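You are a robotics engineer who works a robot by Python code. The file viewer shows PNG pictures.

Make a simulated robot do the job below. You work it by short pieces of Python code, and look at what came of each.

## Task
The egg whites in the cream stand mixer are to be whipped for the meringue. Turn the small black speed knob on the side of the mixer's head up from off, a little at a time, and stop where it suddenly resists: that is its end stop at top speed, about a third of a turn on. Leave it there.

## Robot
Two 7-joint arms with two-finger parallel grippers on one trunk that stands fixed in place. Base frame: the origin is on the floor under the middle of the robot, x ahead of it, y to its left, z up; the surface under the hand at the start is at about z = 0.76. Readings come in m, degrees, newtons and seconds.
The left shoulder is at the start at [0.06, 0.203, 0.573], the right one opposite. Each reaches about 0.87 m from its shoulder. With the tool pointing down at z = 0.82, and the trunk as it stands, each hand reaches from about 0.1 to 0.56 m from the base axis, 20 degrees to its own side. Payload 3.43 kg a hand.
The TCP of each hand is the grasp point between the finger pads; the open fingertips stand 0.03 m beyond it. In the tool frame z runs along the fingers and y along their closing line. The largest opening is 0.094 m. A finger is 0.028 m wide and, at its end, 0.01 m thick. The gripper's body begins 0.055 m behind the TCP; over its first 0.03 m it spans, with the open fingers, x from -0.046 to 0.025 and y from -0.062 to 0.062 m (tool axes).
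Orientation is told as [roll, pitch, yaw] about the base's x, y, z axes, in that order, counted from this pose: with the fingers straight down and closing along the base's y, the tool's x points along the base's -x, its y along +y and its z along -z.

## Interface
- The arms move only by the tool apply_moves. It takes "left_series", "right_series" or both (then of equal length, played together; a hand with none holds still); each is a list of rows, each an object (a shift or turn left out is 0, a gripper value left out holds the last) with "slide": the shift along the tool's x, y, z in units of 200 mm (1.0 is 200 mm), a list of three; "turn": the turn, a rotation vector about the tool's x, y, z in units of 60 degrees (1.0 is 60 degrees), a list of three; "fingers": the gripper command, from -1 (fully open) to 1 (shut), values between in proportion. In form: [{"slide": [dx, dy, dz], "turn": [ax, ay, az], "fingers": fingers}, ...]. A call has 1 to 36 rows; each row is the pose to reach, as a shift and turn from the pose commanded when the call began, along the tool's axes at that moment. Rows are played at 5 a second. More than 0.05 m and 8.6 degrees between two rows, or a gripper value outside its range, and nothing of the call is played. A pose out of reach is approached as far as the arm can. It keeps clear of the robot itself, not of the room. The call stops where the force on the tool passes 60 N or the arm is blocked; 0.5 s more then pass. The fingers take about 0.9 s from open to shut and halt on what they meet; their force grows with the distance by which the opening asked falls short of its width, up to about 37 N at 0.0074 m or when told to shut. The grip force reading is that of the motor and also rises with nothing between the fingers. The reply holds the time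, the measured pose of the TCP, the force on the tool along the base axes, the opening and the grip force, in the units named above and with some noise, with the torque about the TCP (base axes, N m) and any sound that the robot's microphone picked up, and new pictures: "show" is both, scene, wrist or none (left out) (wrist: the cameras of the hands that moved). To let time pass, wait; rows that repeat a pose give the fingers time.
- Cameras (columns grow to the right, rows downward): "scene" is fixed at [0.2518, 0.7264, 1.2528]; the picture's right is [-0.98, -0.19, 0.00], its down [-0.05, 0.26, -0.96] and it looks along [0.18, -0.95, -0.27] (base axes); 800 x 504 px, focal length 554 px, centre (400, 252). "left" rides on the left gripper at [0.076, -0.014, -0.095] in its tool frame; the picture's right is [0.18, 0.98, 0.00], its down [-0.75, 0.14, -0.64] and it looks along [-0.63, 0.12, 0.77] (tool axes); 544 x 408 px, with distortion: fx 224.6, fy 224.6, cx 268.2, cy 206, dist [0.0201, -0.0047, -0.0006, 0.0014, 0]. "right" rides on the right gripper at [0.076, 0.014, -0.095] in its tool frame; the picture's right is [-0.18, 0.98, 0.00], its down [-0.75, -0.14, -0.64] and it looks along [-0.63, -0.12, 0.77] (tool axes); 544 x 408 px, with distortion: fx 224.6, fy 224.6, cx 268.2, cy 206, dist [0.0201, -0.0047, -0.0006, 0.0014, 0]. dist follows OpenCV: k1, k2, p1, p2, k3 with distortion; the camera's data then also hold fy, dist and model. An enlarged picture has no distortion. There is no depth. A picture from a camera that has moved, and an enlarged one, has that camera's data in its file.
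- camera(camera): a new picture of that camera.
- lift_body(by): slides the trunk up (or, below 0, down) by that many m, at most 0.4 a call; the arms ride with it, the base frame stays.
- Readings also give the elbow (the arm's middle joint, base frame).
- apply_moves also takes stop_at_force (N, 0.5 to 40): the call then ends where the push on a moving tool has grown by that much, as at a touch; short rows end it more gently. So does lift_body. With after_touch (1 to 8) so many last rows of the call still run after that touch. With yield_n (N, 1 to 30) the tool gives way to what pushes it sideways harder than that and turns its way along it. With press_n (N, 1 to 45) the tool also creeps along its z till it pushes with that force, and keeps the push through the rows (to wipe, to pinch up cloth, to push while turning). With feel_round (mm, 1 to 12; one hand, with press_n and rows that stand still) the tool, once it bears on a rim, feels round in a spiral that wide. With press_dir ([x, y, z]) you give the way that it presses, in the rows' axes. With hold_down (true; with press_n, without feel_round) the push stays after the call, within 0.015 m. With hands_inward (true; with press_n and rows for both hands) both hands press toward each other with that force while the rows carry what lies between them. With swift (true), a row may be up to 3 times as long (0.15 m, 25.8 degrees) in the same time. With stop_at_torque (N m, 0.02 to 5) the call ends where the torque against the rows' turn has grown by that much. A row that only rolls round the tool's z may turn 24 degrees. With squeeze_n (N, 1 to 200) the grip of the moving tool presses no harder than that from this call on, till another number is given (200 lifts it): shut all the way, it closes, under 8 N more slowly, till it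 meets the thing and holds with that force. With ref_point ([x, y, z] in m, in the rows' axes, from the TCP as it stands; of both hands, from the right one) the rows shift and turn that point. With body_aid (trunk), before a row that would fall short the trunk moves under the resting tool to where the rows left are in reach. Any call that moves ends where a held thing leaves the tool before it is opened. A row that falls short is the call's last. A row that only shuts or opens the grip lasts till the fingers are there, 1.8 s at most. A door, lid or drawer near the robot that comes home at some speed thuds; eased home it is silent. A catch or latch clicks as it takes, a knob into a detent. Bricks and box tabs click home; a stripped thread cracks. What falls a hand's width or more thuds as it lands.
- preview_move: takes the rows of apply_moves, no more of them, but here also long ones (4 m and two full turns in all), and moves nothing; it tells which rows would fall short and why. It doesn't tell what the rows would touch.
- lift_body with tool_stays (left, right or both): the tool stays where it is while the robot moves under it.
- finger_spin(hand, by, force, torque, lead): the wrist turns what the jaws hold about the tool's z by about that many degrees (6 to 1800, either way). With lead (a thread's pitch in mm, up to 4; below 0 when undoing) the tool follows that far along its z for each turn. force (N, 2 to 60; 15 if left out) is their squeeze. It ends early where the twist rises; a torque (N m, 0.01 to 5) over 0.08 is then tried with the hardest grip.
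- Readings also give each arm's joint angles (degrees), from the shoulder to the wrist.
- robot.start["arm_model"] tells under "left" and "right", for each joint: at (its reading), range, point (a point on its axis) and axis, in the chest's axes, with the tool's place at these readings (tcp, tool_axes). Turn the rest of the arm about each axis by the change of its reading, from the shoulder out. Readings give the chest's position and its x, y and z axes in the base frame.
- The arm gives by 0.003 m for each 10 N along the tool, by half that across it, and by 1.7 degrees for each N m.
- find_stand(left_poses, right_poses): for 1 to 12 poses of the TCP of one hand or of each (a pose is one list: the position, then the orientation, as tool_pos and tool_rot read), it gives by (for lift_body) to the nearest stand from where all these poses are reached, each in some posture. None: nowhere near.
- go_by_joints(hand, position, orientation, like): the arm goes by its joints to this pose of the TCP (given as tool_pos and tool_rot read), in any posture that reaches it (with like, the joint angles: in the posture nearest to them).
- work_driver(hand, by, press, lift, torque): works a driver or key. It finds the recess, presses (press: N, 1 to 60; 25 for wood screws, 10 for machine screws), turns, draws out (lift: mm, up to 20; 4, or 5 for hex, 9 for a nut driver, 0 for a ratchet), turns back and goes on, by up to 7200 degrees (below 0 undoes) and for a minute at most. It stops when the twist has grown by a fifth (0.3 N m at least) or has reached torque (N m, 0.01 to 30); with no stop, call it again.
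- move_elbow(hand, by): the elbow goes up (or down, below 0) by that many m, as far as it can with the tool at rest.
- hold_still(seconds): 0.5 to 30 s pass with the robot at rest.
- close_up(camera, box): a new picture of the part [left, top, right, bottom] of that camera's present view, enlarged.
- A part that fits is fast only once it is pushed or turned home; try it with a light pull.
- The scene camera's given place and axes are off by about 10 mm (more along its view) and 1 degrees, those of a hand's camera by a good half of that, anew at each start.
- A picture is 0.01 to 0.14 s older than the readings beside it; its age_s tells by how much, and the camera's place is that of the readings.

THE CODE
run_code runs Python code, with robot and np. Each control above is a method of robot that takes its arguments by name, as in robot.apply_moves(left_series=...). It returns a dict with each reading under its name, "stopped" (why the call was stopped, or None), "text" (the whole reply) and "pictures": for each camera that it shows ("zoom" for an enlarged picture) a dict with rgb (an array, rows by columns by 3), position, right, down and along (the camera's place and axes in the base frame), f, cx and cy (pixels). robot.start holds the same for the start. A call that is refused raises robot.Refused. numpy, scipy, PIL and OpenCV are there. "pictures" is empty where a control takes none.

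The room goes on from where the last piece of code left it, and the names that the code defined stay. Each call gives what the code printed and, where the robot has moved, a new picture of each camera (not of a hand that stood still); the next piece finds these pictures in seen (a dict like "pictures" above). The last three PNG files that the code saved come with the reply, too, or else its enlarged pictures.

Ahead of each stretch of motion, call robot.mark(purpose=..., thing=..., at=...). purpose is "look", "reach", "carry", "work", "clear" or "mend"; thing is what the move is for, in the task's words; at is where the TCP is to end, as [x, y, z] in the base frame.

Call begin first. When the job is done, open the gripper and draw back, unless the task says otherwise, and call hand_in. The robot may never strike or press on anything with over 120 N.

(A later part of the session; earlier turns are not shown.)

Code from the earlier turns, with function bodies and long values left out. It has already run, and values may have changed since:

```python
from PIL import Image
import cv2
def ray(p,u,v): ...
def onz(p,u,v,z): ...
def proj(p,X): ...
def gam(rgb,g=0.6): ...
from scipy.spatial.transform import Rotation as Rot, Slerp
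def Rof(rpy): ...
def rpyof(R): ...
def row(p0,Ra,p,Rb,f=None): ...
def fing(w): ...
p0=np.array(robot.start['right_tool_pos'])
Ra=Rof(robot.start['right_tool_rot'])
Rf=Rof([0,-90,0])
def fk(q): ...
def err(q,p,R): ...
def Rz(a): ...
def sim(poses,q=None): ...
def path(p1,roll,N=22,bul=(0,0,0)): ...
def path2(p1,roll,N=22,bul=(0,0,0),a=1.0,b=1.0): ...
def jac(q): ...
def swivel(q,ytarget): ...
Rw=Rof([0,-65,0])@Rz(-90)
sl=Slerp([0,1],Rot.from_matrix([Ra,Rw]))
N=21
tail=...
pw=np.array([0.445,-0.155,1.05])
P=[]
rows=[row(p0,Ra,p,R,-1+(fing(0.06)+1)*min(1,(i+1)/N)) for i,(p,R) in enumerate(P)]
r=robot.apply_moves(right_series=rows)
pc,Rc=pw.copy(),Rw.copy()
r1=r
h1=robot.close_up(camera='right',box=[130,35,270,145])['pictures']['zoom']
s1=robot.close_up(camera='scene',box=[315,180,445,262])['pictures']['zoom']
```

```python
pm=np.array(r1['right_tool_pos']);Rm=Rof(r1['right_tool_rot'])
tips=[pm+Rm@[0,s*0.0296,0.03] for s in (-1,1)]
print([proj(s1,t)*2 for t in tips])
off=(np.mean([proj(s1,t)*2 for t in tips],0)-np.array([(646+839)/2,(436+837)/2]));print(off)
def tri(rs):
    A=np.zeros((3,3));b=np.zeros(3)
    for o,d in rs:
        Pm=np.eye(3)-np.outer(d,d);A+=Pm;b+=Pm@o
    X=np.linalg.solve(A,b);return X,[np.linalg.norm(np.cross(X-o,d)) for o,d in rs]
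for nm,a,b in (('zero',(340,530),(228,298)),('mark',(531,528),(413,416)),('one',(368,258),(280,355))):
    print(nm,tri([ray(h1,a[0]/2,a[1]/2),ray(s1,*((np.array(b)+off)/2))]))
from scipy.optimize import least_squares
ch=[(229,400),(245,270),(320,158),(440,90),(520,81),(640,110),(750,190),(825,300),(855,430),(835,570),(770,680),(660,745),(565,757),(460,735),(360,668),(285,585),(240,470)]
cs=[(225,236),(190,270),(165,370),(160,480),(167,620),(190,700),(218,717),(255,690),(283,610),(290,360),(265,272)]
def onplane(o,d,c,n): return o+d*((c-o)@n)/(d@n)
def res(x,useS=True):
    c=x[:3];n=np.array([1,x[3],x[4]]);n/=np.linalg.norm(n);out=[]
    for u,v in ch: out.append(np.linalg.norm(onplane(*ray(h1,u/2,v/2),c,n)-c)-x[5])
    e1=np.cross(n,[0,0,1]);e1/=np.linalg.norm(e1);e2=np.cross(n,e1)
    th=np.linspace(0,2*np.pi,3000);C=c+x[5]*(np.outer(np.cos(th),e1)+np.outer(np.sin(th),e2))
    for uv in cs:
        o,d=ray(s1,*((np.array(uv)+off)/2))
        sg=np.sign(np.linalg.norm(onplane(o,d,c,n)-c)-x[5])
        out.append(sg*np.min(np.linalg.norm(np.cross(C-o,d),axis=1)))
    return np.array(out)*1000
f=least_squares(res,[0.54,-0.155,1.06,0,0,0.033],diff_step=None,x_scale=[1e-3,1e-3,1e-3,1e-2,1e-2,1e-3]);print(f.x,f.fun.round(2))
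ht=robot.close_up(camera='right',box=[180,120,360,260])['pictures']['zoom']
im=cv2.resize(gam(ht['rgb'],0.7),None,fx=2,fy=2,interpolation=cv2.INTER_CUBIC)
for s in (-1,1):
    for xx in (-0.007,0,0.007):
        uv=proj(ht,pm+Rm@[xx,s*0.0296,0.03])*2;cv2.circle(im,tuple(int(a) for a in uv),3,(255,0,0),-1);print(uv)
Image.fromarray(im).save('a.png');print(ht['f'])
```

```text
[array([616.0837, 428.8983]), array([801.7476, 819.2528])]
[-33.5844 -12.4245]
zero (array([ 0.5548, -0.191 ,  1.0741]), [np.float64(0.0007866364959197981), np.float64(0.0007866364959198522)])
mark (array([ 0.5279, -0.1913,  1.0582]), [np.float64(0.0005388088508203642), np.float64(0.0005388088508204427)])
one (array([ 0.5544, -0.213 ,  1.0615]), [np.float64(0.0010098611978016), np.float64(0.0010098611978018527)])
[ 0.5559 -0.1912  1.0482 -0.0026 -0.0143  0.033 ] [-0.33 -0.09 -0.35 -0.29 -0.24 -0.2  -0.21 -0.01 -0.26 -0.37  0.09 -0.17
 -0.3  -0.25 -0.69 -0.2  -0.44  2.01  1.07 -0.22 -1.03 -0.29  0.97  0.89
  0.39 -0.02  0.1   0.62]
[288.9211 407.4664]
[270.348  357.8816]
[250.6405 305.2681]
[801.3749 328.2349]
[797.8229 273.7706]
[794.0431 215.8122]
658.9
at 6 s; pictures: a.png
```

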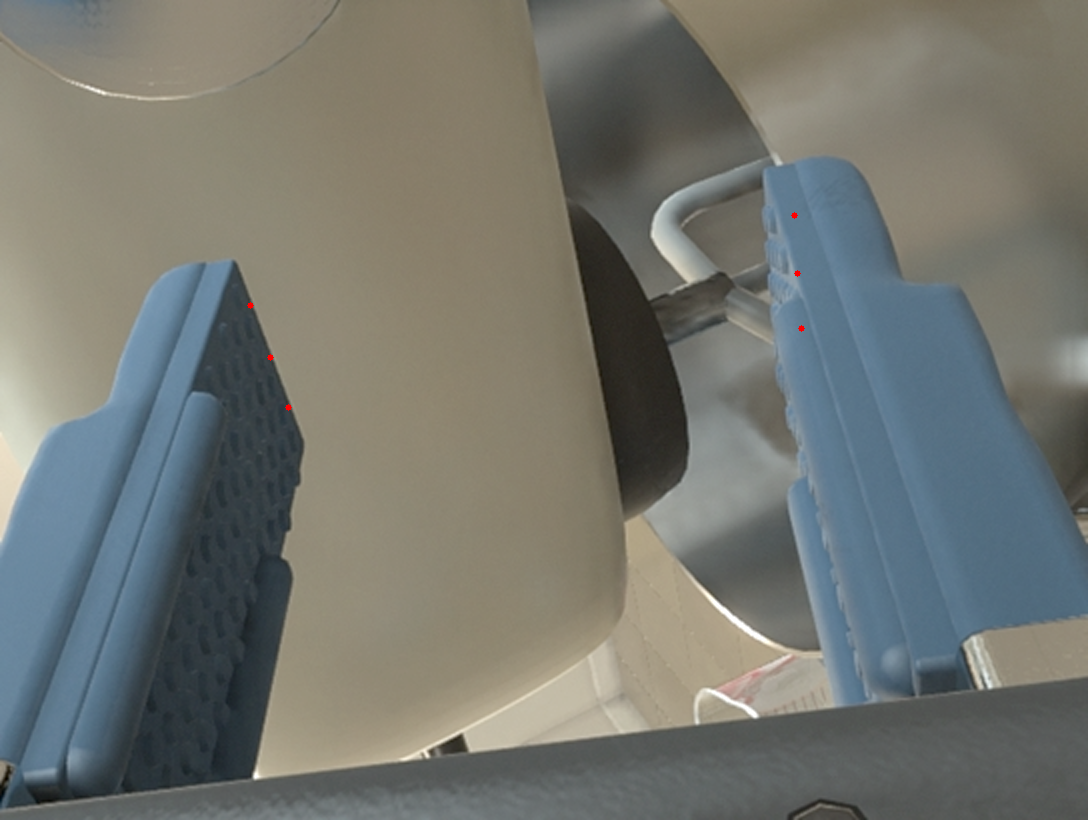

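```python
q1=np.array(r1['right_joint angles'])
pa=np.array([0.503,-0.191,1.0475]);Rg=Rf@Rz(-90)
P=[];n=9
for i in range(1,n+1):
    t=i/n;s=t*t*(3-2*t)
    sy=min(1,t*1.25);sy=sy*sy*(3-2*sy)
    P.append((pc+(pa-pc)*np.array([s,sy,s])+[0,0,0.004*np.sin(np.pi*s)],Rof([0,-65-25*s,0])@Rz(-90)))
tail=[(np.array([0.52,-0.191,1.0475]),Rf@Rz(a)) for a in (-90,-30,30)]+[(np.array([0.47,-0.191,1.0475]),Rf@Rz(30))]
for q,e in sim(P+tail,q1):print(q.round(0),e)
print(fk(q1)[2][3])
for yt in (-0.26,-0.23,-0.2,-0.18):
    qs=swivel(q1,yt);print(yt,qs.round(0),fk(qs)[2][3])
    for q,e in sim(P+tail,qs)[8::2]:print('   ',q.round(0),e)
ze=robot.close_up(camera='scene',box=[520,230,700,380])
```

```text
[-62.   0. -13.  65. -55.  74. -59.] [ 0.0839 -0.2929  0.9058]
[-62.  -1. -13.  67. -56.  71. -58.] [ 0.0809 -0.2994  0.9042]
[-61.  -3. -14.  70. -58.  66. -56.] [ 0.0767 -0.3081  0.9018]
[-61.  -4. -14.  74. -61.  61. -54.] [ 0.0721 -0.3173  0.8989]
[-60.  -6. -15.  78. -65.  55. -51.] [ 0.0678 -0.3256  0.896 ]
[-59.  -7. -16.  81. -69.  49. -47.] [ 0.0642 -0.3319  0.8936]
[-58.  -8. -17.  84. -74.  44. -43.] [ 0.0621 -0.3354  0.8922]
[-57.  -8. -17.  86. -78.  41. -39.] [ 0.0613 -0.3365  0.8917]
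[-56.  -8. -17.  87. -79.  40. -37.] [ 0.0611 -0.3368  0.8916]
[-56.  -6. -19.  84. -77.  38. -38.] [ 0.0697 -0.3267  0.8955]
[-54.  -6. -18.  84. -77.  38.  22.] [ 0.0693 -0.3262  0.8958]
[-53.  -6. -17.  84. -77.  38.  82.] [ 0.0688 -0.3256  0.896 ]
[-55. -12. -11.  91. -81.  45.  84.] [ 0.0443 -0.3529  0.884 ]
[ 0.0858 -0.2884  0.9069]
-0.26 [-126.    9.  -90.   63.  -38.   70.  -65.] [ 0.0582 -0.2596  0.914 ]
    [-142.   17. -126.   87.  -41.   22.  -57.] [ 0.0152 -0.2502  0.9126]
    [-126.   20. -117.   84.  -23.   19.  -11.] [ 0.0258 -0.2213  0.9166]
    [-133.   30. -130.   90.    6.   19.   27.] [-0.022  -0.187   0.9086]
-0.23 [-123.   16. -100.   63.  -23.   66.  -73.] [ 0.0414 -0.2291  0.9172]
    [-135.   20. -124.   87.  -27.   20.  -67.] [ 0.0108 -0.229   0.9143]
    [-121.   24. -118.   84.   -3.   18.  -26.] [ 0.0242 -0.1978  0.9169]
    [-126.   34. -131.   90.   25.   21.   12.] [-0.0196 -0.1605  0.9069]
-0.2 [-119.   22. -107.   63.   -9.   64.  -80.] [ 0.0328 -0.1989  0.9177]
    [-129.   24. -123.   87.  -12.   18.  -79.] [ 0.0085 -0.2083  0.9149]
    [-116.   27. -118.   84.   15.   18.  -40.] [ 0.0249 -0.1768  0.916 ]
    [-121.   38. -131.   90.   42.   24.   -1.] [-0.0138 -0.1338  0.9037]
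-0.18 [-115.   26. -111.   63.   -1.   63.  -85.] [ 0.0307 -0.1795  0.9167]
    [-126.   26. -123.   87.   -1.   18.  -88.] [ 0.0081 -0.1955  0.9148]
    [-114.   30. -119.   84.   26.   19.  -48.] [ 0.0264 -0.1632  0.9148]
    [-117.   40. -132.   90.   51.   27.   -7.] [-0.008  -0.1161  0.9008]
at 6 s; pictures: 017_zoom.png
```

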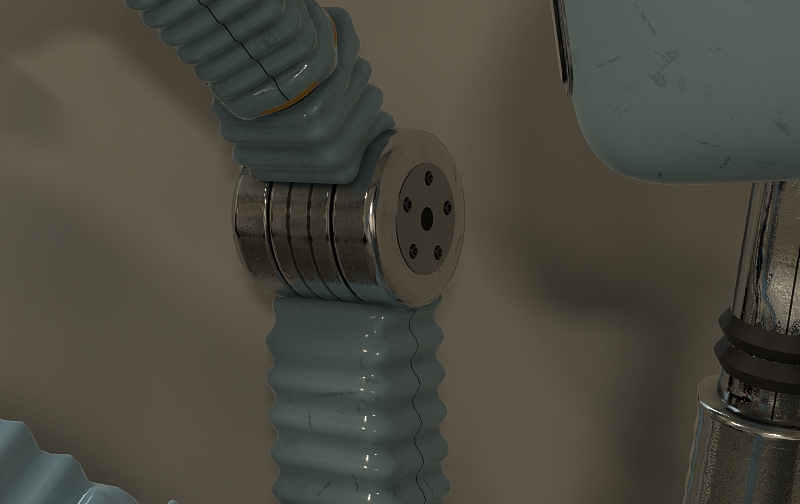

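```python
robot.mark(purpose='reach',thing='speed knob',at=list(map(float,pc)))
r=robot.move_elbow(hand='right',by=0.012);print(r['text'])
```

```text
clock: 7.5
left_tool_pos: [0.4237, 0.2026, 0.8562]
left_tool_rot: [0.1, 0.2, 0.0]
left_wrist_force: [0.6, 0.6, 0.7]
left_ft_torque: [0.02, 0.02, -0.02]
left_grip_width: 0.0941
left_finger_force: 0.1
left_joint angles: [-26.4, 12.5, -2.2, 59.5, -19.7, 115.1, 16.9]
left_elbow: [0.1588, 0.27, 0.8973]
right_tool_pos: [0.4442, -0.1532, 1.051]
right_tool_rot: [-64.8, 0.3, 90.0]
right_wrist_force: [-0.6, -0.1, -0.5]
right_ft_torque: [0.02, 0.04, 0.05]
right_grip_width: 0.0591
right_finger_force: 0.1
right_joint angles: [-127.3, 8.8, -91.4, 63.1, -38.5, 69.4, -65.6]
right_elbow: [0.058, -0.2583, 0.9129]
trunk travel left (down, up): [-0.128, 0.122]
chest position: [0.0008, -0.0005, 0.5726]
chest axes: [[1.0, 0.0, -0.0014], [0.0, 1.0, -0.0003], [0.0014, 0.0003, 1.0]]
at 8 s; pictures: scene
```

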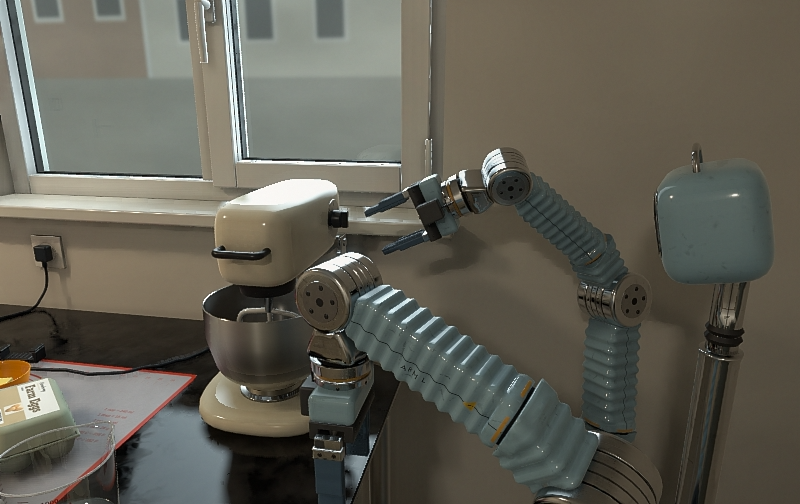

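```python
q2=np.array(r['right_joint angles'])
def simc(poses,q,lim=-127.5,lam=1e-4):
    q=np.array(q,float);out=[];pp,Rp,_=fk(q)
    for p,R in poses:
        s_=Slerp([0,1],Rot.from_matrix([Rp,R]))
        for u in np.linspace(0.2,1,5):
          for it in range(4):
            e=err(q,pp+(p-pp)*u,s_(u).as_matrix());J=jac(q)
            dq=J.T@np.linalg.solve(J@J.T+lam**2*np.eye(6),e)
            if q[0]+dq[0]<lim:
                d0=lim-q[0];J2=J[:,1:];dq=np.r_[d0,J2.T@np.linalg.solve(J2@J2.T+lam**2*np.eye(6),e-J[:,0]*d0)]
            q=q+dq
        pp,Rp=p,R
        out.append((q.copy(),fk(q)[2][3],np.linalg.norm(err(q,p,R))))
    return out
def sm(t): t=np.clip(t,0,1);return t*t*(3-2*t)
for lag in (0,0.2,0.35):
    P=[];n=12
    for i in range(1,n+1):
        t=i/n;s=sm((t-lag)/(1-lag));sx=sm(t)*0.4+0.6*s
        P.append((pc+(pa-pc)*np.array([sx,sm(t*1.5),s])+[0,0,0.004*np.sin(np.pi*sm(t))],Rof([0,-65-25*s,0])@Rz(-90)))
    print(lag,robot.preview_move(right_series=[row(pc,Rc,p,R) for p,R in P+tail])['text'])
    for (p,R),(q,e,er) in zip(P+tail,simc(P+tail,q2)):print(q.round(0),e,round(er,4),p+R@[0,-0.028,0.03])
```

```text
0 every row is in reach
[-128.   12.  -98.   64.  -31.   66.  -69.] [ 0.0474 -0.2478  0.9155] 0.0 [ 0.4851 -0.1565  1.0632]
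[-128.   15. -104.   66.  -25.   62.  -72.] [ 0.0377 -0.236   0.9164] 0.0 [ 0.4879 -0.1606  1.0647]
[-128.   18. -109.   68.  -19.   57.  -75.] [ 0.0293 -0.2261  0.9166] 0.0 [ 0.4921 -0.1664  1.0668]
[-128.   20. -114.   70.  -15.   52.  -78.] [ 0.0224 -0.2182  0.9164] 0.0 [ 0.4974 -0.173   1.0693]
[-128.   22. -117.   73.  -11.   47.  -81.] [ 0.0169 -0.2122  0.9159] 0.0 [ 0.5032 -0.1796  1.0717]
[-128.   23. -120.   76.   -8.   41.  -83.] [ 0.0128 -0.2077  0.9155] 0.0 [ 0.5093 -0.1854  1.0736]
[-128.   24. -122.   79.   -5.   35.  -85.] [ 0.0099 -0.2047  0.9151] 0.0 [ 0.5154 -0.1895  1.0749]
[-127.   24. -123.   81.   -4.   30.  -86.] [ 0.0083 -0.2028  0.9149] 0.0 [ 0.5209 -0.191   1.0755]
[-127.   25. -123.   83.   -4.   25.  -85.] [ 0.0077 -0.2017  0.9148] 0.0 [ 0.5258 -0.191   1.0757]
[-127.   25. -123.   85.   -5.   22.  -85.] [ 0.0077 -0.2007  0.9148] 0.0 [ 0.5296 -0.191   1.0756]
[-127.   25. -123.   86.   -5.   19.  -85.] [ 0.008  -0.2     0.9148] 0.0 [ 0.5321 -0.191   1.0755]
[-127.   25. -123.   87.   -5.   18.  -85.] [ 0.0082 -0.1998  0.9149] 0.0 [ 0.533  -0.191   1.0755]
[-121.   23. -118.   84.   -5.   18.  -84.] [ 0.0243 -0.2004  0.9169] 0.0 [ 0.55   -0.191   1.0755]
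[-115.   29. -119.   84.   22.   19.  -46.] [ 0.0258 -0.1678  0.9153] 0.0 [ 0.55   -0.2152  1.0615]
[-108.   35. -122.   84.   48.   23.   -4.] [ 0.0339 -0.1299  0.9099] 0.0 [ 0.55   -0.2152  1.0335]
[-118.   39. -132.   90.   48.   26.   -5.] [-0.0101 -0.1221  0.9018] 0.0 [ 0.5    -0.2152  1.0335]
0.2 every row is in reach
[-128.   10.  -94.   64.  -36.   68.  -67.] [ 0.0546 -0.2569  0.9144] 0.0 [ 0.4845 -0.1565  1.0629]
[-128.   10.  -95.   63.  -35.   68.  -68.] [ 0.0549 -0.2574  0.9143] 0.0 [ 0.4857 -0.1606  1.0636]
[-128.   11.  -97.   63.  -33.   67.  -69.] [ 0.0526 -0.2547  0.9147] 0.0 [ 0.488  -0.1664  1.0647]
[-128.   14. -104.   65.  -25.   62.  -73.] [ 0.0424 -0.2425  0.916 ] 0.0 [ 0.4922 -0.173   1.0667]
[-128.   17. -111.   67.  -19.   56.  -77.] [ 0.0323 -0.2308  0.9165] 0.0 [ 0.4979 -0.1796  1.069 ]
[-128.   20. -116.   71.  -13.   49.  -80.] [ 0.0236 -0.2209  0.9164] 0.0 [ 0.5045 -0.1854  1.0712]
[-127.   22. -119.   75.   -9.   42.  -83.] [ 0.0168 -0.213   0.9159] 0.0 [ 0.5114 -0.1895  1.0729]
[-127.   23. -121.   78.   -6.   35.  -84.] [ 0.0121 -0.2074  0.9154] 0.0 [ 0.5181 -0.191   1.0741]
[-127.   24. -122.   82.   -5.   29.  -85.] [ 0.0094 -0.2041  0.9151] 0.0 [ 0.524  -0.191   1.0748]
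[-127.   24. -123.   84.   -5.   23.  -85.] [ 0.0083 -0.2025  0.9149] 0.0 [ 0.5287 -0.191   1.0752]
[-127.   25. -123.   86.   -5.   19.  -84.] [ 0.0081 -0.2013  0.9149] 0.0 [ 0.5319 -0.191   1.0754]
[-127.   25. -123.   87.   -5.   18.  -84.] [ 0.0082 -0.2008  0.9149] 0.0 [ 0.533  -0.191   1.0755]
[-122.   23. -118.   84.   -6.   18.  -84.] [ 0.0243 -0.2015  0.9169] 0.0 [ 0.55   -0.191   1.0755]
[-115.   29. -119.   84.   21.   19.  -45.] [ 0.0256 -0.1689  0.9154] 0.0 [ 0.55   -0.2152  1.0615]
[-108.   35. -122.   84.   47.   23.   -4.] [ 0.0335 -0.1312  0.9102] 0.0 [ 0.55   -0.2152  1.0335]
[-118.   39. -132.   90.   47.   25.   -4.] [-0.0106 -0.1235  0.9021] 0.0 [ 0.5    -0.2152  1.0335]
0.35 every row is in reach
[-128.   10.  -94.   64.  -36.   68.  -67.] [ 0.0546 -0.2569  0.9144] 0.0 [ 0.4845 -0.1565  1.0629]
[-128.   10.  -95.   63.  -35.   68.  -68.] [ 0.0549 -0.2574  0.9143] 0.0 [ 0.4857 -0.1606  1.0636]
[-127.    9.  -95.   63.  -35.   68.  -68.] [ 0.0567 -0.2598  0.914 ] 0.0 [ 0.4876 -0.1664  1.0646]
[-127.    9.  -95.   62.  -36.   68.  -69.] [ 0.059  -0.2626  0.9135] 0.0 [ 0.49   -0.173   1.0656]
[-128.   10. -100.   63.  -31.   65.  -72.] [ 0.054  -0.2569  0.9144] 0.0 [ 0.4936 -0.1796  1.0668]
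[-128.   15. -108.   65.  -22.   59.  -76.] [ 0.0401 -0.2406  0.9161] 0.0 [ 0.4995 -0.1854  1.0686]
[-127.   19. -115.   70.  -15.   50.  -80.] [ 0.0277 -0.2262  0.9164] 0.0 [ 0.5068 -0.1895  1.0706]
[-127.   21. -119.   75.  -10.   42.  -83.] [ 0.0183 -0.2151  0.916 ] 0.0 [ 0.5144 -0.191   1.0723]
[-127.   23. -121.   80.   -7.   33.  -84.] [ 0.0122 -0.2076  0.9154] 0.0 [ 0.5216 -0.191   1.0736]
[-127.   24. -122.   83.   -6.   25.  -84.] [ 0.0092 -0.2039  0.915 ] 0.0 [ 0.5275 -0.191   1.0746]
[-127.   25. -123.   86.   -6.   20.  -84.] [ 0.0083 -0.2022  0.9149] 0.0 [ 0.5315 -0.191   1.0753]
[-127.   25. -123.   87.   -6.   18.  -84.] [ 0.0082 -0.2014  0.9149] 0.0 [ 0.533  -0.191   1.0755]
[-122.   23. -117.   84.   -7.   18.  -83.] [ 0.0243 -0.2021  0.9169] 0.0 [ 0.55   -0.191   1.0755]
[-115.   29. -119.   84.   21.   19.  -45.] [ 0.0256 -0.1695  0.9154] 0.0 [ 0.55   -0.2152  1.0615]
[-108.   35. -122.   84.   46.   23.   -3.] [ 0.0333 -0.132   0.9103] 0.0 [ 0.55   -0.2152  1.0335]
[-119.   39. -132.   90.   47.   25.   -4.] [-0.0109 -0.1243  0.9022] 0.0 [ 0.5    -0.2152  1.0335]
at 8 s; pictures: scene
```

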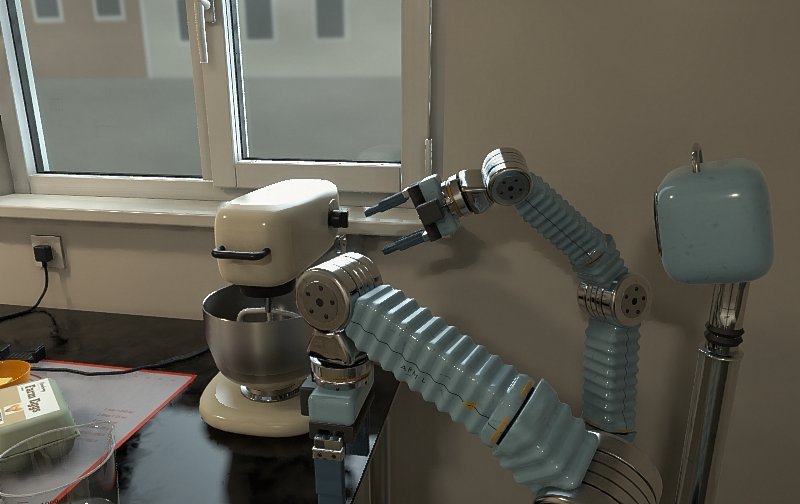

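```python
pa=np.array([0.486,-0.191,1.0475])
P=[];n=18
for i in range(1,n+1):
    t=i/n;s=sm(t);s2=sm((t-0.15)/0.85)
    P.append((pc+(pa-pc)*np.array([s,s2,s]),Rof([0,-65-25*s2,0])@Rz(-90+90*s)))
tail=[(np.array([0.507,-0.191,1.0475]),Rf@Rz(a)) for a in (0,20,40,60,80,100,120,135)]+[(np.array([0.45,-0.191,1.0475]),Rf@Rz(125))]
print(robot.preview_move(right_series=[row(pc,Rc,p,R) for p,R in P+tail])['text'])
for (p,R),(q,e,er) in zip(P+tail,simc(P+tail,q2)):print(q.round(0),e,round(er,4),p+R@[0.095,0.014,-0.095])
```

```text
right hand would fall short: row 24, 25, 26, 27 (row 24: joint 7 at its end (1 is at the shoulder); short by 0.002 m and 32.0 degrees; another posture of the arm reaches the last pose; with body_aid the robot looks for a place from which the rows are in reach)
[-128.    9.  -92.   64.  -38.   69.  -65.] [ 0.0575 -0.2607  0.9138] 0.0 [ 0.3528 -0.2498  1.0762]
[-127.    9.  -92.   63.  -37.   68.  -63.] [ 0.0573 -0.259   0.9141] 0.0 [ 0.3522 -0.2491  1.0728]
[-125.    9.  -92.   63.  -36.   68.  -60.] [ 0.057  -0.2566  0.9145] 0.0 [ 0.3514 -0.2478  1.0673]
[-126.   10.  -93.   64.  -36.   67.  -55.] [ 0.0557 -0.2557  0.9146] 0.0 [ 0.3503 -0.2461  1.0595]
[-128.   11.  -98.   65.  -33.   64.  -51.] [ 0.0497 -0.2508  0.9152] 0.0 [ 0.3492 -0.244   1.0496]
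[-128.   15. -104.   67.  -26.   60.  -48.] [ 0.0384 -0.237   0.9164] 0.0 [ 0.3486 -0.241   1.0382]
[-127.   18. -109.   69.  -20.   55.  -44.] [ 0.0292 -0.2258  0.9166] 0.0 [ 0.3489 -0.2369  1.0257]
[-127.   20. -113.   71.  -16.   51.  -39.] [ 0.0212 -0.2162  0.9163] 0.0 [ 0.3504 -0.2318  1.0129]
[-127.   23. -116.   74.  -12.   46.  -34.] [ 0.0144 -0.2081  0.9157] 0.0 [ 0.3531 -0.2256  1.0004]
[-127.   24. -119.   76.   -8.   42.  -29.] [ 0.0086 -0.2012  0.9149] 0.0 [ 0.3571 -0.2185  0.9889]
[-127.   26. -121.   79.   -5.   37.  -24.] [ 0.0039 -0.1956  0.9141] 0.0 [ 0.3621 -0.211   0.9788]
[-127.   27. -123.   81.   -2.   33.  -20.] [ 0.0002 -0.1911  0.9134] 0.0 [ 0.3677 -0.2035  0.9705]
[-127.   28. -124.   83.    1.   29.  -15.] [-0.0026 -0.1877  0.9127] 0.0 [ 0.3735 -0.1963  0.964 ]
[-127.   28. -125.   85.    3.   26.  -12.] [-0.0046 -0.1855  0.9123] 0.0 [ 0.379  -0.1899  0.9592]
[-127.   29. -126.   87.    6.   23.   -9.] [-0.006  -0.1841  0.9119] 0.0 [ 0.3839 -0.1845  0.9559]
[-127.   29. -127.   88.    7.   21.   -7.] [-0.0068 -0.1832  0.9117] 0.0 [ 0.3877 -0.1805  0.9539]
[-128.   29. -127.   88.    9.   19.   -6.] [-0.0072 -0.1828  0.9116] 0.0 [ 0.3901 -0.1779  0.9528]
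[-128.   29. -127.   89.    9.   19.   -6.] [-0.0073 -0.1827  0.9116] 0.0 [ 0.391  -0.177   0.9525]
[-122.   27. -122.   86.    9.   18.   -5.] [ 0.0121 -0.1839  0.9149] 0.0 [ 0.412  -0.177   0.9525]
[-119.   29. -122.   86.   18.   19.    7.] [ 0.0129 -0.1727  0.9142] 0.0 [ 0.412  -0.1454  0.963 ]
[-117.   31. -123.   86.   27.   20.   21.] [ 0.0144 -0.161   0.9132] 0.0 [ 0.412  -0.1192  0.9837]
[-115.   33. -123.   86.   35.   21.   34.] [ 0.0166 -0.1485  0.9117] 0.0 [ 0.412  -0.1017  1.0121]
[-112.   35. -124.   86.   44.   23.   48.] [ 0.0199 -0.1353  0.9097] 0.0 [ 0.412  -0.095   1.0448]
[-109.   37. -125.   86.   51.   25.   63.] [ 0.0242 -0.1216  0.9072] 0.0 [ 0.412  -0.0999  1.0778]
[-107.   40. -126.   86.   58.   27.   79.] [ 0.0296 -0.1079  0.9041] 0.0 [ 0.412  -0.1157  1.1071]
[-105.   41. -127.   86.   62.   29.   92.] [ 0.0342 -0.0981  0.9015] 0.0 [ 0.412  -0.1337  1.1246]
[-116.   45. -137.   93.   59.   31.   83.] [-0.0157 -0.0931  0.8921] 0.0 [ 0.355  -0.1212  1.1135]
at 8 s; pictures: scene
```

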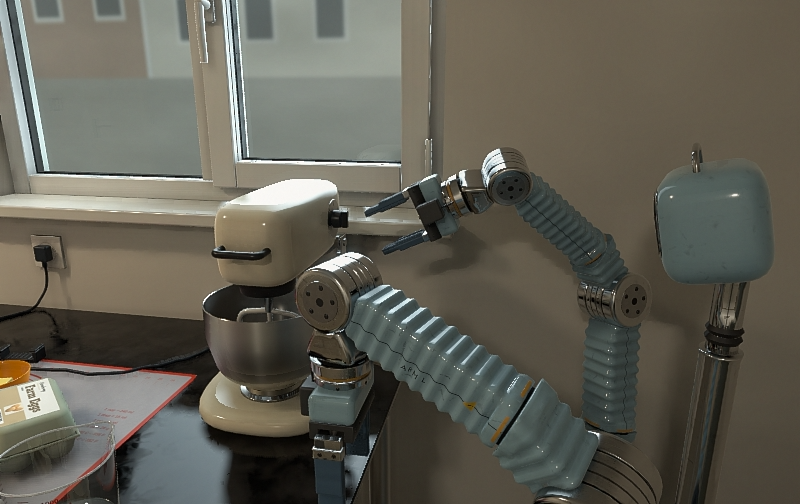

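```python
pg=np.array([0.507,-0.191,1.0475])
# family of postures at the grasp pose
q=simc(P+tail[:1],q2)[-1][0];nprev=None;fam=[]
for it in range(330):
    nv=np.linalg.svd(jac(q))[2][-1]
    if nprev is None:
        if fk(q+nv)[2][3][1]>fk(q)[2][3][1]: nv=-nv
    elif nv@nprev<0: nv=-nv
    nprev=nv;q=q+1.5*nv;q=q+np.linalg.pinv(jac(q))@err(q,pg,Rf)
    if it%22==0: print(q.round(0),fk(q)[2][3])
def probe(P):
    base=[row(pc,Rc,p,R) for p,R in P]
    out=[]
    for angs in ((0,30,60,90,100,110,120,130,140,150,160,170),):
        t=robot.preview_move(right_series=base+[row(pc,Rc,pg,Rf@Rz(a)) for a in angs])['text']
        out.append((len(base),t[:200]))
    return out
print(probe(P))
for a in (70,80,90,95,100,110): print(a,robot.preview_move(right_series=[row(pc,Rc,p,R) for p,R in P+tail[:4]]+[row(pc,Rc,pg,Rf@Rz(a))])['text'][:150])
```

```text
[-122.   27. -122.   86.    7.   18.   -4.] [ 0.012  -0.1853  0.915 ]
[-130.   22. -122.   86.  -17.   19.   15.] [ 0.0129 -0.2155  0.9153]
[-141.   16. -125.   86.  -42.   22.   33.] [ 0.0189 -0.25    0.9131]
[-161.   11. -136.   86.  -60.   28.   45.] [ 0.0315 -0.2854  0.9075]
[-185.    8. -154.   86.  -69.   33.   49.] [ 0.0432 -0.3074  0.9021]
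[-210.    7. -175.   86.  -74.   36.   51.] [ 0.0526 -0.3214  0.8976]
[-235.    7. -196.   86.  -78.   40.   53.] [ 0.0623 -0.3336  0.8929]
[-260.    9. -216.   86.  -84.   44.   54.] [ 0.0761 -0.348   0.8862]
[-285.   14. -233.   86.  -92.   52.   54.] [ 0.1043 -0.3696  0.8724]
[-308.   26. -238.   86. -105.   66.   51.] [ 0.1648 -0.3925  0.842 ]
[-325.   40. -234.   86. -121.   82.   44.] [ 0.2417 -0.3859  0.8025]
[-339.   52. -225.   86. -139.   96.   33.] [ 0.308  -0.3433  0.7674]
[-354.   62. -215.   86. -159.  105.   18.] [ 0.35   -0.2771  0.7443]
[-368.   70. -203.   86. -179.  108.    2.] [ 0.3644 -0.2013  0.735 ]
[-383.   74. -191.   86. -200.  105.  -14.] [ 0.352  -0.1255  0.7395]
[(18, 'right hand would fall short: row 23, 24, 25, 26 (row 23: joint 7 at its end (1 is at the shoulder); short by 0.002 m and 32.0 degrees; another posture of the arm reaches the last pose; with body_aid t')]
70 every row is in reach
80 every row is in reach
90 every row is in reach
95 right hand would fall short: row 23 (row 23: joint 7 at its end (1 is at the shoulder); short by 0.001 m and 37.0 degrees; another posture of the arm 
100 right hand would fall short: row 23 (row 23: joint 7 at its end (1 is at the shoulder); short by 0.002 m and 31.0 degrees; another posture of the arm 
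110 right hand would fall short: row 23 (row 23: joint 7 at its end (1 is at the shoulder); short by 0.003 m and 23.0 degrees; another posture of the arm
at 8 s; pictures: scene
```

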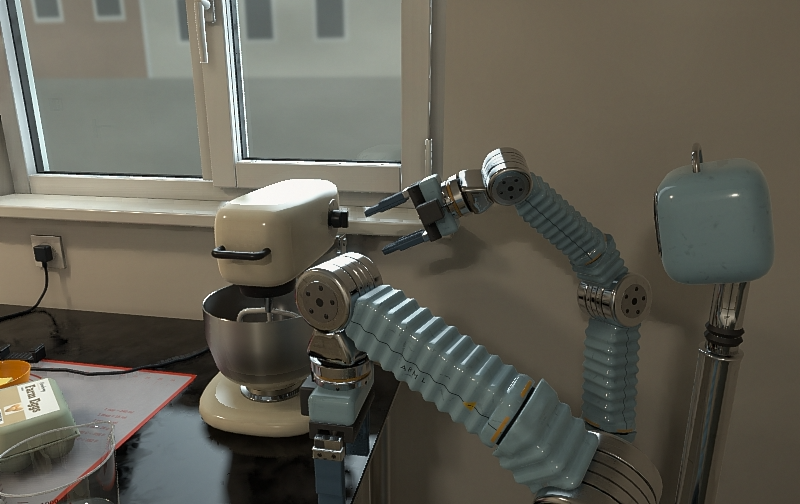

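```python
def rows_of(poses):
    out=[];prev=np.zeros(3)
    for p,R in poses:
        r_=row(pc,Rc,p,R);v=np.array(r_['turn'])*60;a=np.linalg.norm(v)
        if a>1e-6:
            v2=v/a*(a-360)
            if np.linalg.norm(v2-prev)<np.linalg.norm(v-prev): v=v2
        prev=v;r_['turn']=list(map(float,v/60));out.append(r_)
    return out
print(robot.preview_move(right_series=rows_of(P+[(pg,Rf@Rz(a)) for a in range(0,256,15)]))['text'])
```

```text
right hand would fall short: row 35, 36 (row 35: joint 7 at its end (1 is at the shoulder); short by 0.002 m and 44.0 degrees; another posture of the arm reaches the last pose; with body_aid the robot looks for a place from which the rows are in reach)
at 8 s; pictures: scene
```

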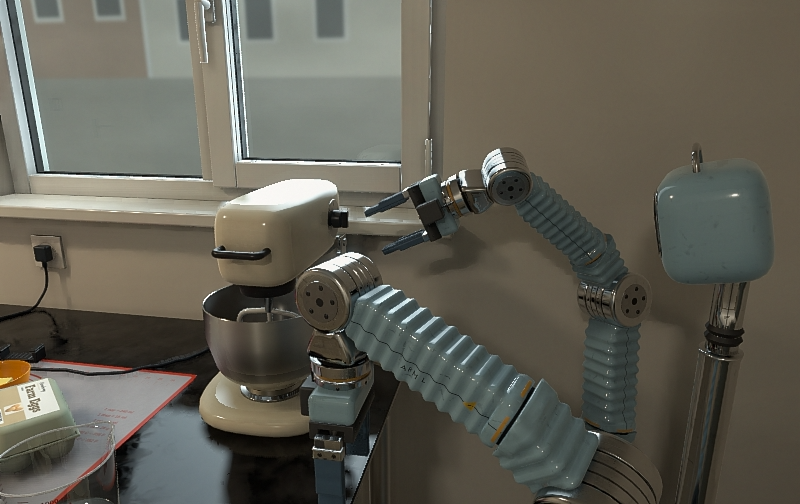

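```python
robot.mark(purpose='reach',thing='speed knob',at=list(map(float,pa)))
W=np.linspace(0.06,0.036,len(P)+1)[1:]
def play(poses,ws=None,**kw):
    global pc,Rc
    rs=rows_of(poses)
    if ws is not None:
        for r_,w in zip(rs,ws): r_['fingers']=float(np.clip(fing(w),-1,1))
    r=robot.apply_moves(right_series=rs,**kw)
    if r['stopped']: pc,Rc=np.array(r['right_tool_pos']),Rof(r['right_tool_rot'])
    else: pc,Rc=np.array(poses[-1][0]),poses[-1][1]
    return r
def show(r): print('\n'.join(l for l in r['text'].split('\n') if not l.startswith(('left','chest axes','trunk'))))
r=play(P[:7],W[:7]);show(r)
if r['right_elbow'][1]>-0.265 and not r['stopped']:
    r=play(P[7:],W[7:]);show(r)
```

```text
clock: 9.5
right_tool_pos: [0.4569, -0.1605, 1.0498]
right_tool_rot: [-66.6, -28.0, 78.2]
right_wrist_force: [-0.5, 0.4, -0.1]
right_ft_torque: [-0.03, 0.01, 0.04]
right_grip_width: 0.05
right_finger_force: 0.1
right_joint angles: [-128.1, 17.8, -108.5, 68.4, -21.5, 56.4, -43.3]
right_elbow: [0.031, -0.2273, 0.918]
right joints allow a turn about the tool's z of: [260.0, -130.0]
chest position: [0.0009, -0.0006, 0.5726]
clock: 12.0
right_tool_pos: [0.4847, -0.1897, 1.0497]
right_tool_rot: [47.3, -89.8, -47.3]
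right_wrist_force: [0.3, 0.2, 0.0]
right_ft_torque: [-0.02, 0.0, -0.02]
right_grip_width: 0.0371
right_finger_force: 0.0
right_joint angles: [-124.8, 31.4, -127.6, 88.1, 19.2, 20.4, -13.4]
right_elbow: [-0.0078, -0.1688, 0.9111]
right joints allow a turn about the tool's z of: [220.0, -170.0]
chest position: [-0.0001, -0.0009, 0.5719]
at 12 s; pictures: scene, right
```

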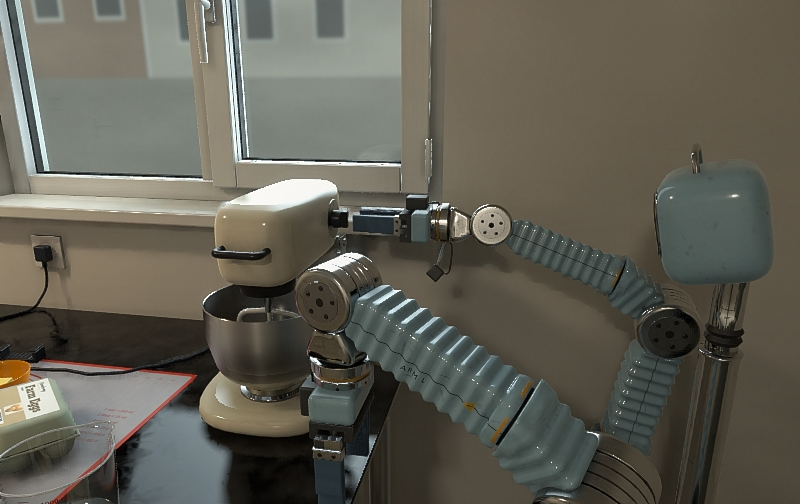

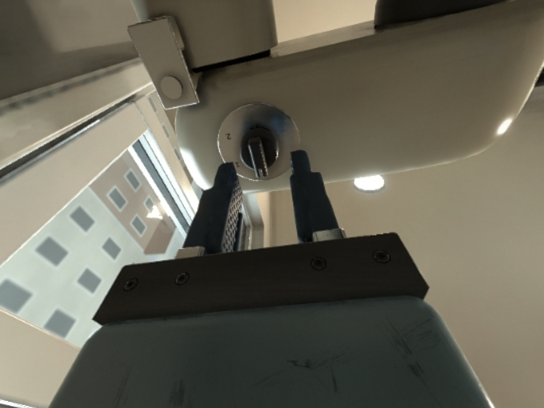

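```python
r2=r
h2=robot.close_up(camera='right',box=[200,95,330,195])['pictures']['zoom']
s2=robot.close_up(camera='scene',box=[300,180,430,262])['pictures']['zoom']
Image.fromarray(gam(h2['rgb'],0.55)).resize((1088,820),Image.LANCZOS).save('a.png')
Image.fromarray(gam(s2['rgb'],0.6)).resize((1600,1008),Image.LANCZOS).save('b.png')
for z in (h2,s2): print({a:b for a,b in z.items() if a!='rgb'},z['rgb'].shape)
pm=np.array(r2['right_tool_pos']);Rm=Rof(r2['right_tool_rot']);print(Rm)
for s in (-1,1):
    for xx in (-0.013,0.013):
        X=pm+Rm@[xx,s*0.017,0.03];print(s,xx,proj(h2,X)*2,proj(s2,X)*2-off)
print(proj(h2,[0.528,-0.191,1.0475])*2,proj(h2,[0.5555,-0.191,1.0475])*2)
```

```text
{'position': array([ 0.3875, -0.175 ,  0.9727]), 'right': array([-0.0011,  0.9826,  0.1861]), 'down': array([-0.6399, -0.1436,  0.7549]), 'along': array([ 0.7684, -0.1182,  0.6289]), 'f': 924.7, 'cx': 285.3, 'cy': 454.5, 'age_s': 0.033} (410, 544, 3)
{'position': array([0.2518, 0.7264, 1.2528]), 'right': array([-0.9814, -0.192 ,  0.    ]), 'down': array([-0.0514,  0.2629, -0.9634]), 'along': array([ 0.1849, -0.9455, -0.2679]), 'f': 3408.2, 'cx': 615.1, 'cy': 442.5, 'age_s': 0.076} (504, 800, 3)
[[-0.0024  0.      1.    ]
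 [ 0.0026  1.      0.    ]
 [-1.      0.0026 -0.0024]]
-1 -0.013 [399.8313 803.6416] [716.1786 372.7011]
-1 0.013 [317.7283 535.5474] [720.3232 549.1836]
1 -0.013 [796.6281 743.1181] [650.7728 418.4802]
1 0.013 [759.4473 460.0924] [655.528  600.5682]
[547.5449 541.9112] [549.9672 402.675 ]
at 12 s; pictures: a.png, b.png
```

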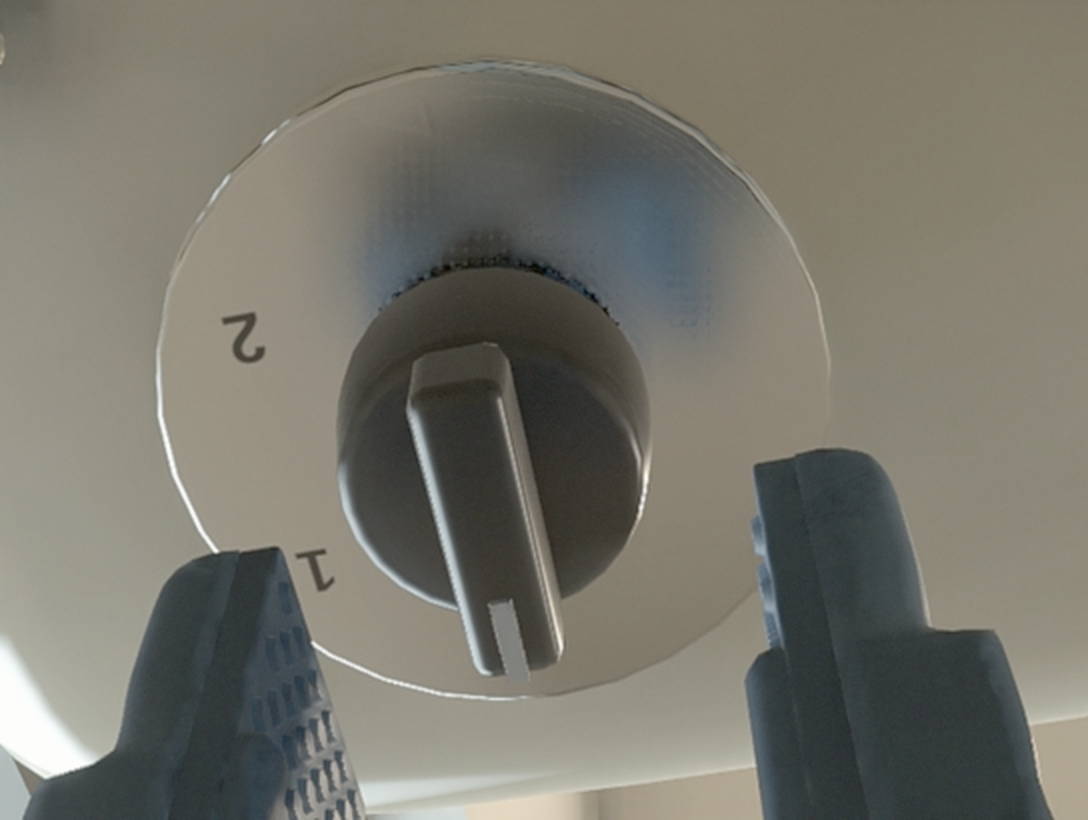

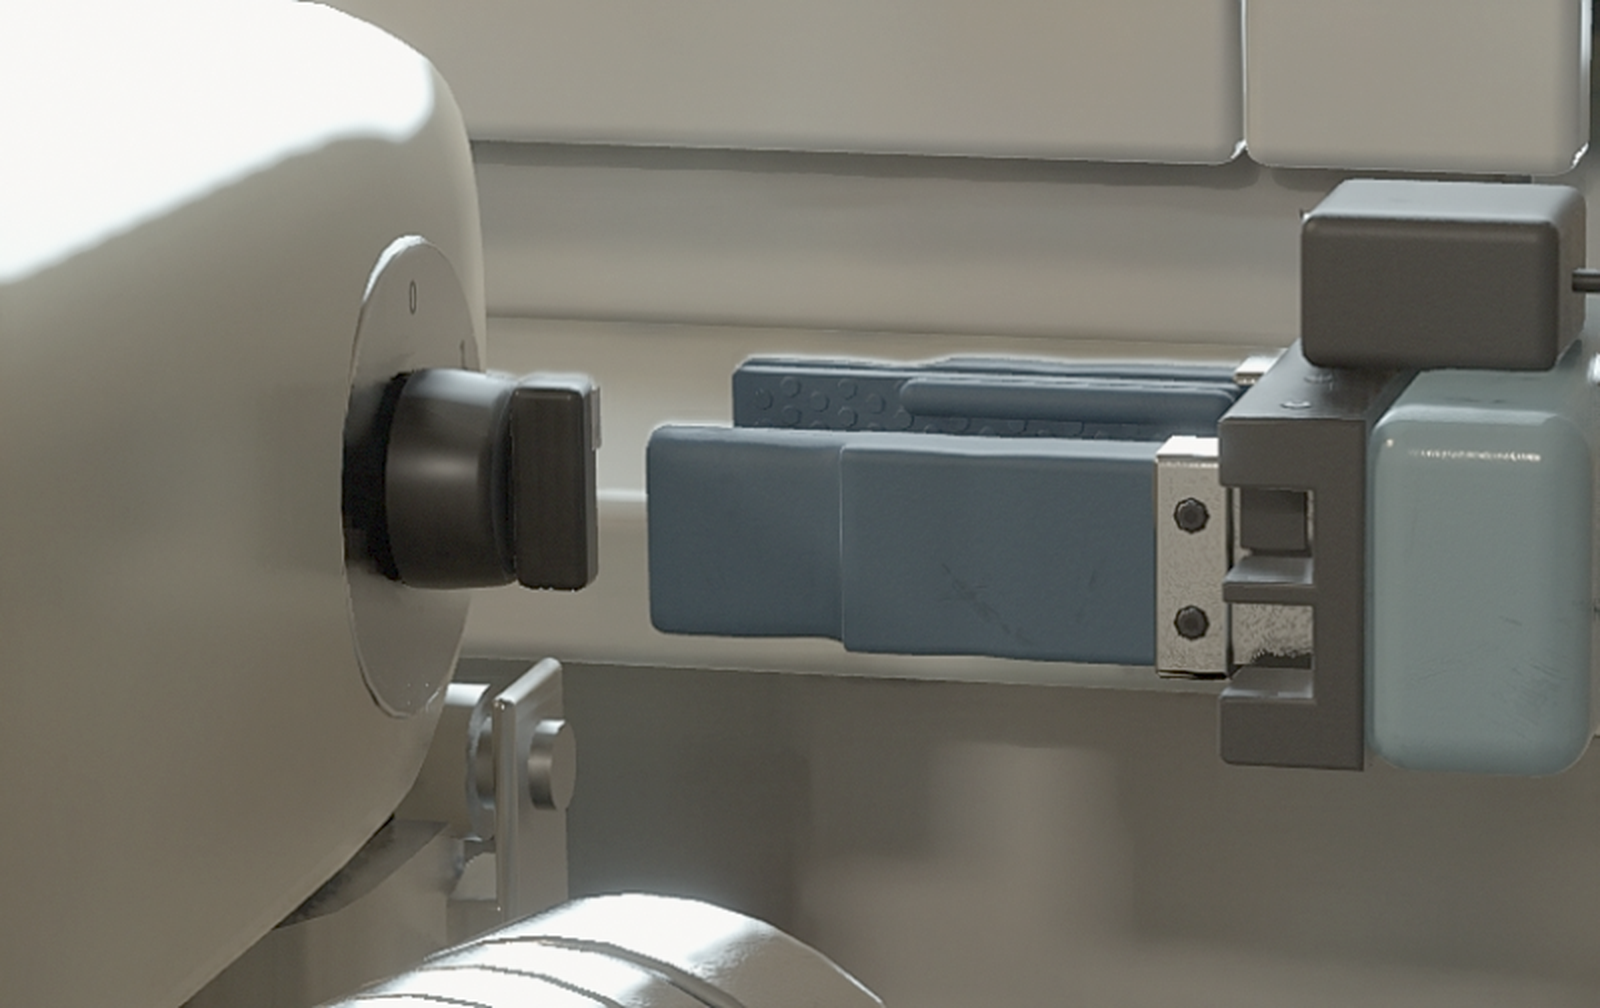

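```python
def corr(p,x):
    A=np.array([p['right'],p['down'],p['along']]).T
    B=A@Rot.from_rotvec(x[:3]).as_matrix()
    return dict(position=p['position']+A@x[3:6],right=B[:,0],down=B[:,1],along=B[:,2],f=p['f'],cx=p['cx'],cy=p['cy'])
ch2=[(157,385),(172,285),(220,188),(275,130),(370,80),(490,60),(580,72),(690,130),(780,220),(818,295),(830,370),(680,655),(600,688),(520,698),(400,685),(318,646),(205,535),(172,465)]
pm1=np.array(r1['right_tool_pos']);Rm1=Rof(r1['right_tool_rot'])
def res2(x):
    c=x[:3];n=np.array([1,x[3],x[4]]);n/=np.linalg.norm(n);rad=x[5]
    e1=np.cross(n,[0,0,1]);e1/=np.linalg.norm(e1);up=np.cross(e1,n)
    H1,H2=corr(h1,x[6:12]),corr(h2,x[6:12]);S1,S2=corr(s1,x[12:18]),corr(s2,x[12:18])
    hf,rn,hw,rm=x[18:22];out=[]
    for H,cc in ((H1,ch),(H2,ch2)):
        for u,v in cc: out.append((np.linalg.norm(onplane(*ray(H,u/2,v/2),c,n)-c)-rad)/0.0005)
    def pt(C,X,uv,s=0.0005):
        out.extend((proj(C,X)-np.array(uv)/2)/C['f']*((X-C['position'])@C['along'])/s)
    def num(a): a=np.radians(a);return c+rn*(np.cos(a)*up+np.sin(a)*e1)
    pt(H1,num(0),(340,530));pt(H1,num(x[22]/2),(368,258));pt(H1,num(x[22]),(610,192))
    pt(H2,num(x[22]/2),(316,570));pt(H2,num(x[22]),(244,338));pt(S1,num(0),(228,298));pt(S1,c,(222,477))
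    pt(H1,c-hf*n+rm*up,(531,528));pt(H2,c-hf*n+rm*up,(509,641));pt(S1,c-hf*n+rm*up,(413,416))
    pt(H2,c-(hf-0.0005)*n,(488,540),0.001)
    pt(H1|{} if False else corr(ht,x[6:12]),pm1+Rm1@[hw,-0.0288,0.03],(235,261));pt(corr(ht,x[6:12]),pm1+Rm1@[hw,0.0288,0.03],(765,167))
    pt(corr(ht,x[6:12]),pm1+Rm1@[-hw,-0.0288,0.03],(304,445))
    pt(H2,pm+Rm@[hw,-0.0183,0.03],(280,547));pt(H2,pm+Rm@[hw,0.0183,0.03],(755,464))
    pt(S1,pm1+Rm1@[-hw,-0.0288,0.03],(629,460));pt(S1,pm1+Rm1@[-hw,0.0288,0.03],(821,862));pt(S1,pm1+Rm1@[hw,0.0288,0.03],(858,812))
    pt(S2,pm+Rm@[-hw,-0.0183,0.03],(733,371))
    out.extend(x[6:9]/0.01);out.extend(x[9:12]/0.004);out.extend(x[12:15]/0.017);out.extend(x[15:18]/0.012)
    return np.array(out)
x0=np.r_[0.5555,-0.193,1.048,0,0,0.033,np.zeros(12),0.027,0.025,0.013,0.01,120]
f=least_squares(res2,x0,x_scale='jac');print(f.x);print(np.sqrt(np.diag(np.linalg.inv(f.jac.T@f.jac))));print(f.fun.round(1))
```

```text
[  0.557   -0.1947   1.0469  -0.0051  -0.0117   0.0338   0.0184  -0.0048
   0.0051   0.0023   0.0032  -0.0057   0.0081  -0.0077  -0.0177   0.0012
   0.0038   0.0203   0.0274   0.0258   0.0131   0.0097 120.4985]
[0.0007 0.0003 0.0002 0.0093 0.0118 0.0002 0.0055 0.0071 0.004  0.0011
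 0.0009 0.0011 0.0071 0.007  0.0054 0.0064 0.0065 0.0063 0.0006 0.0003
 0.0003 0.0005 0.8653]
[ 0.4  0.8  0.2  0.3  0.3  0.4  0.4  0.8  0.2 -0.2  0.6  0.1 -0.   0.3
 -0.5  0.6  0.2  0.1 -0.2  0.1  0.4 -0.  -0.1 -0.1 -1.2 -0.8 -0.4 -0.8
  0.4  0.1 -0.7 -0.2 -0.8 -0.4 -0.1 -0.  -1.6 -0.5 -0.4 -0.6 -0.1  0.3
 -0.5  0.2 -0.5 -1.2 -0.2  2.   0.3 -0.9 -1.4  0.8  0.1  0.2  0.8  0.2
  0.6  0.5  0.4 -2.2  0.9  0.6  0.9  1.8  0.2 -1.5  0.5  1.5  0.8 -1.6
 -0.6  0.8  0.1 -1.6 -1.1  1.8 -0.5  0.5  0.6  0.8 -1.4  0.5 -0.5 -1.
  0.1  0.3  1.7]
at 12 s; pictures: none, as the robot has not moved
```

```python
pgm=np.array([0.5075,-0.1946,1.047]);d=pgm-pm
robot.mark(purpose='reach',thing='speed knob',at=list(map(float,pgm)))
n=6;ps=pc.copy()
r=play([(ps+d*np.array([sm(i/n),sm(1.5*i/n),sm(1.5*i/n)]),Rf) for i in range(1,n+1)],np.linspace(0.034,0.022,n),stop_at_force=5);show(r)
def look():
    h=robot.close_up(camera='right',box=[200,100,330,200])['pictures']['zoom']
    s=robot.close_up(camera='scene',box=[300,180,430,262])['pictures']['zoom']
    Image.fromarray(gam(h['rgb'],0.55)).resize((1088,820),Image.LANCZOS).save('a.png')
    Image.fromarray(gam(s['rgb'],0.6)).save('b.png')
    return h,s
h3,s3=look();r3=r
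```

```text
clock: 14.0
right_tool_pos: [0.509, -0.1955, 1.0453]
right_tool_rot: [114.8, -89.8, -114.9]
right_wrist_force: [-0.7, 0.4, -0.6]
right_ft_torque: [-0.03, -0.03, -0.01]
right_grip_width: 0.0211
right_finger_force: 0.0
right_joint angles: [-120.0, 28.8, -122.9, 86.4, 18.6, 18.4, -13.5]
right_elbow: [0.0131, -0.1737, 0.9132]
right joints allow a turn about the tool's z of: [220.0, -180.0]
chest position: [0.0, -0.0009, 0.5719]
at 14 s; pictures: scene, right, a.png, b.png
```

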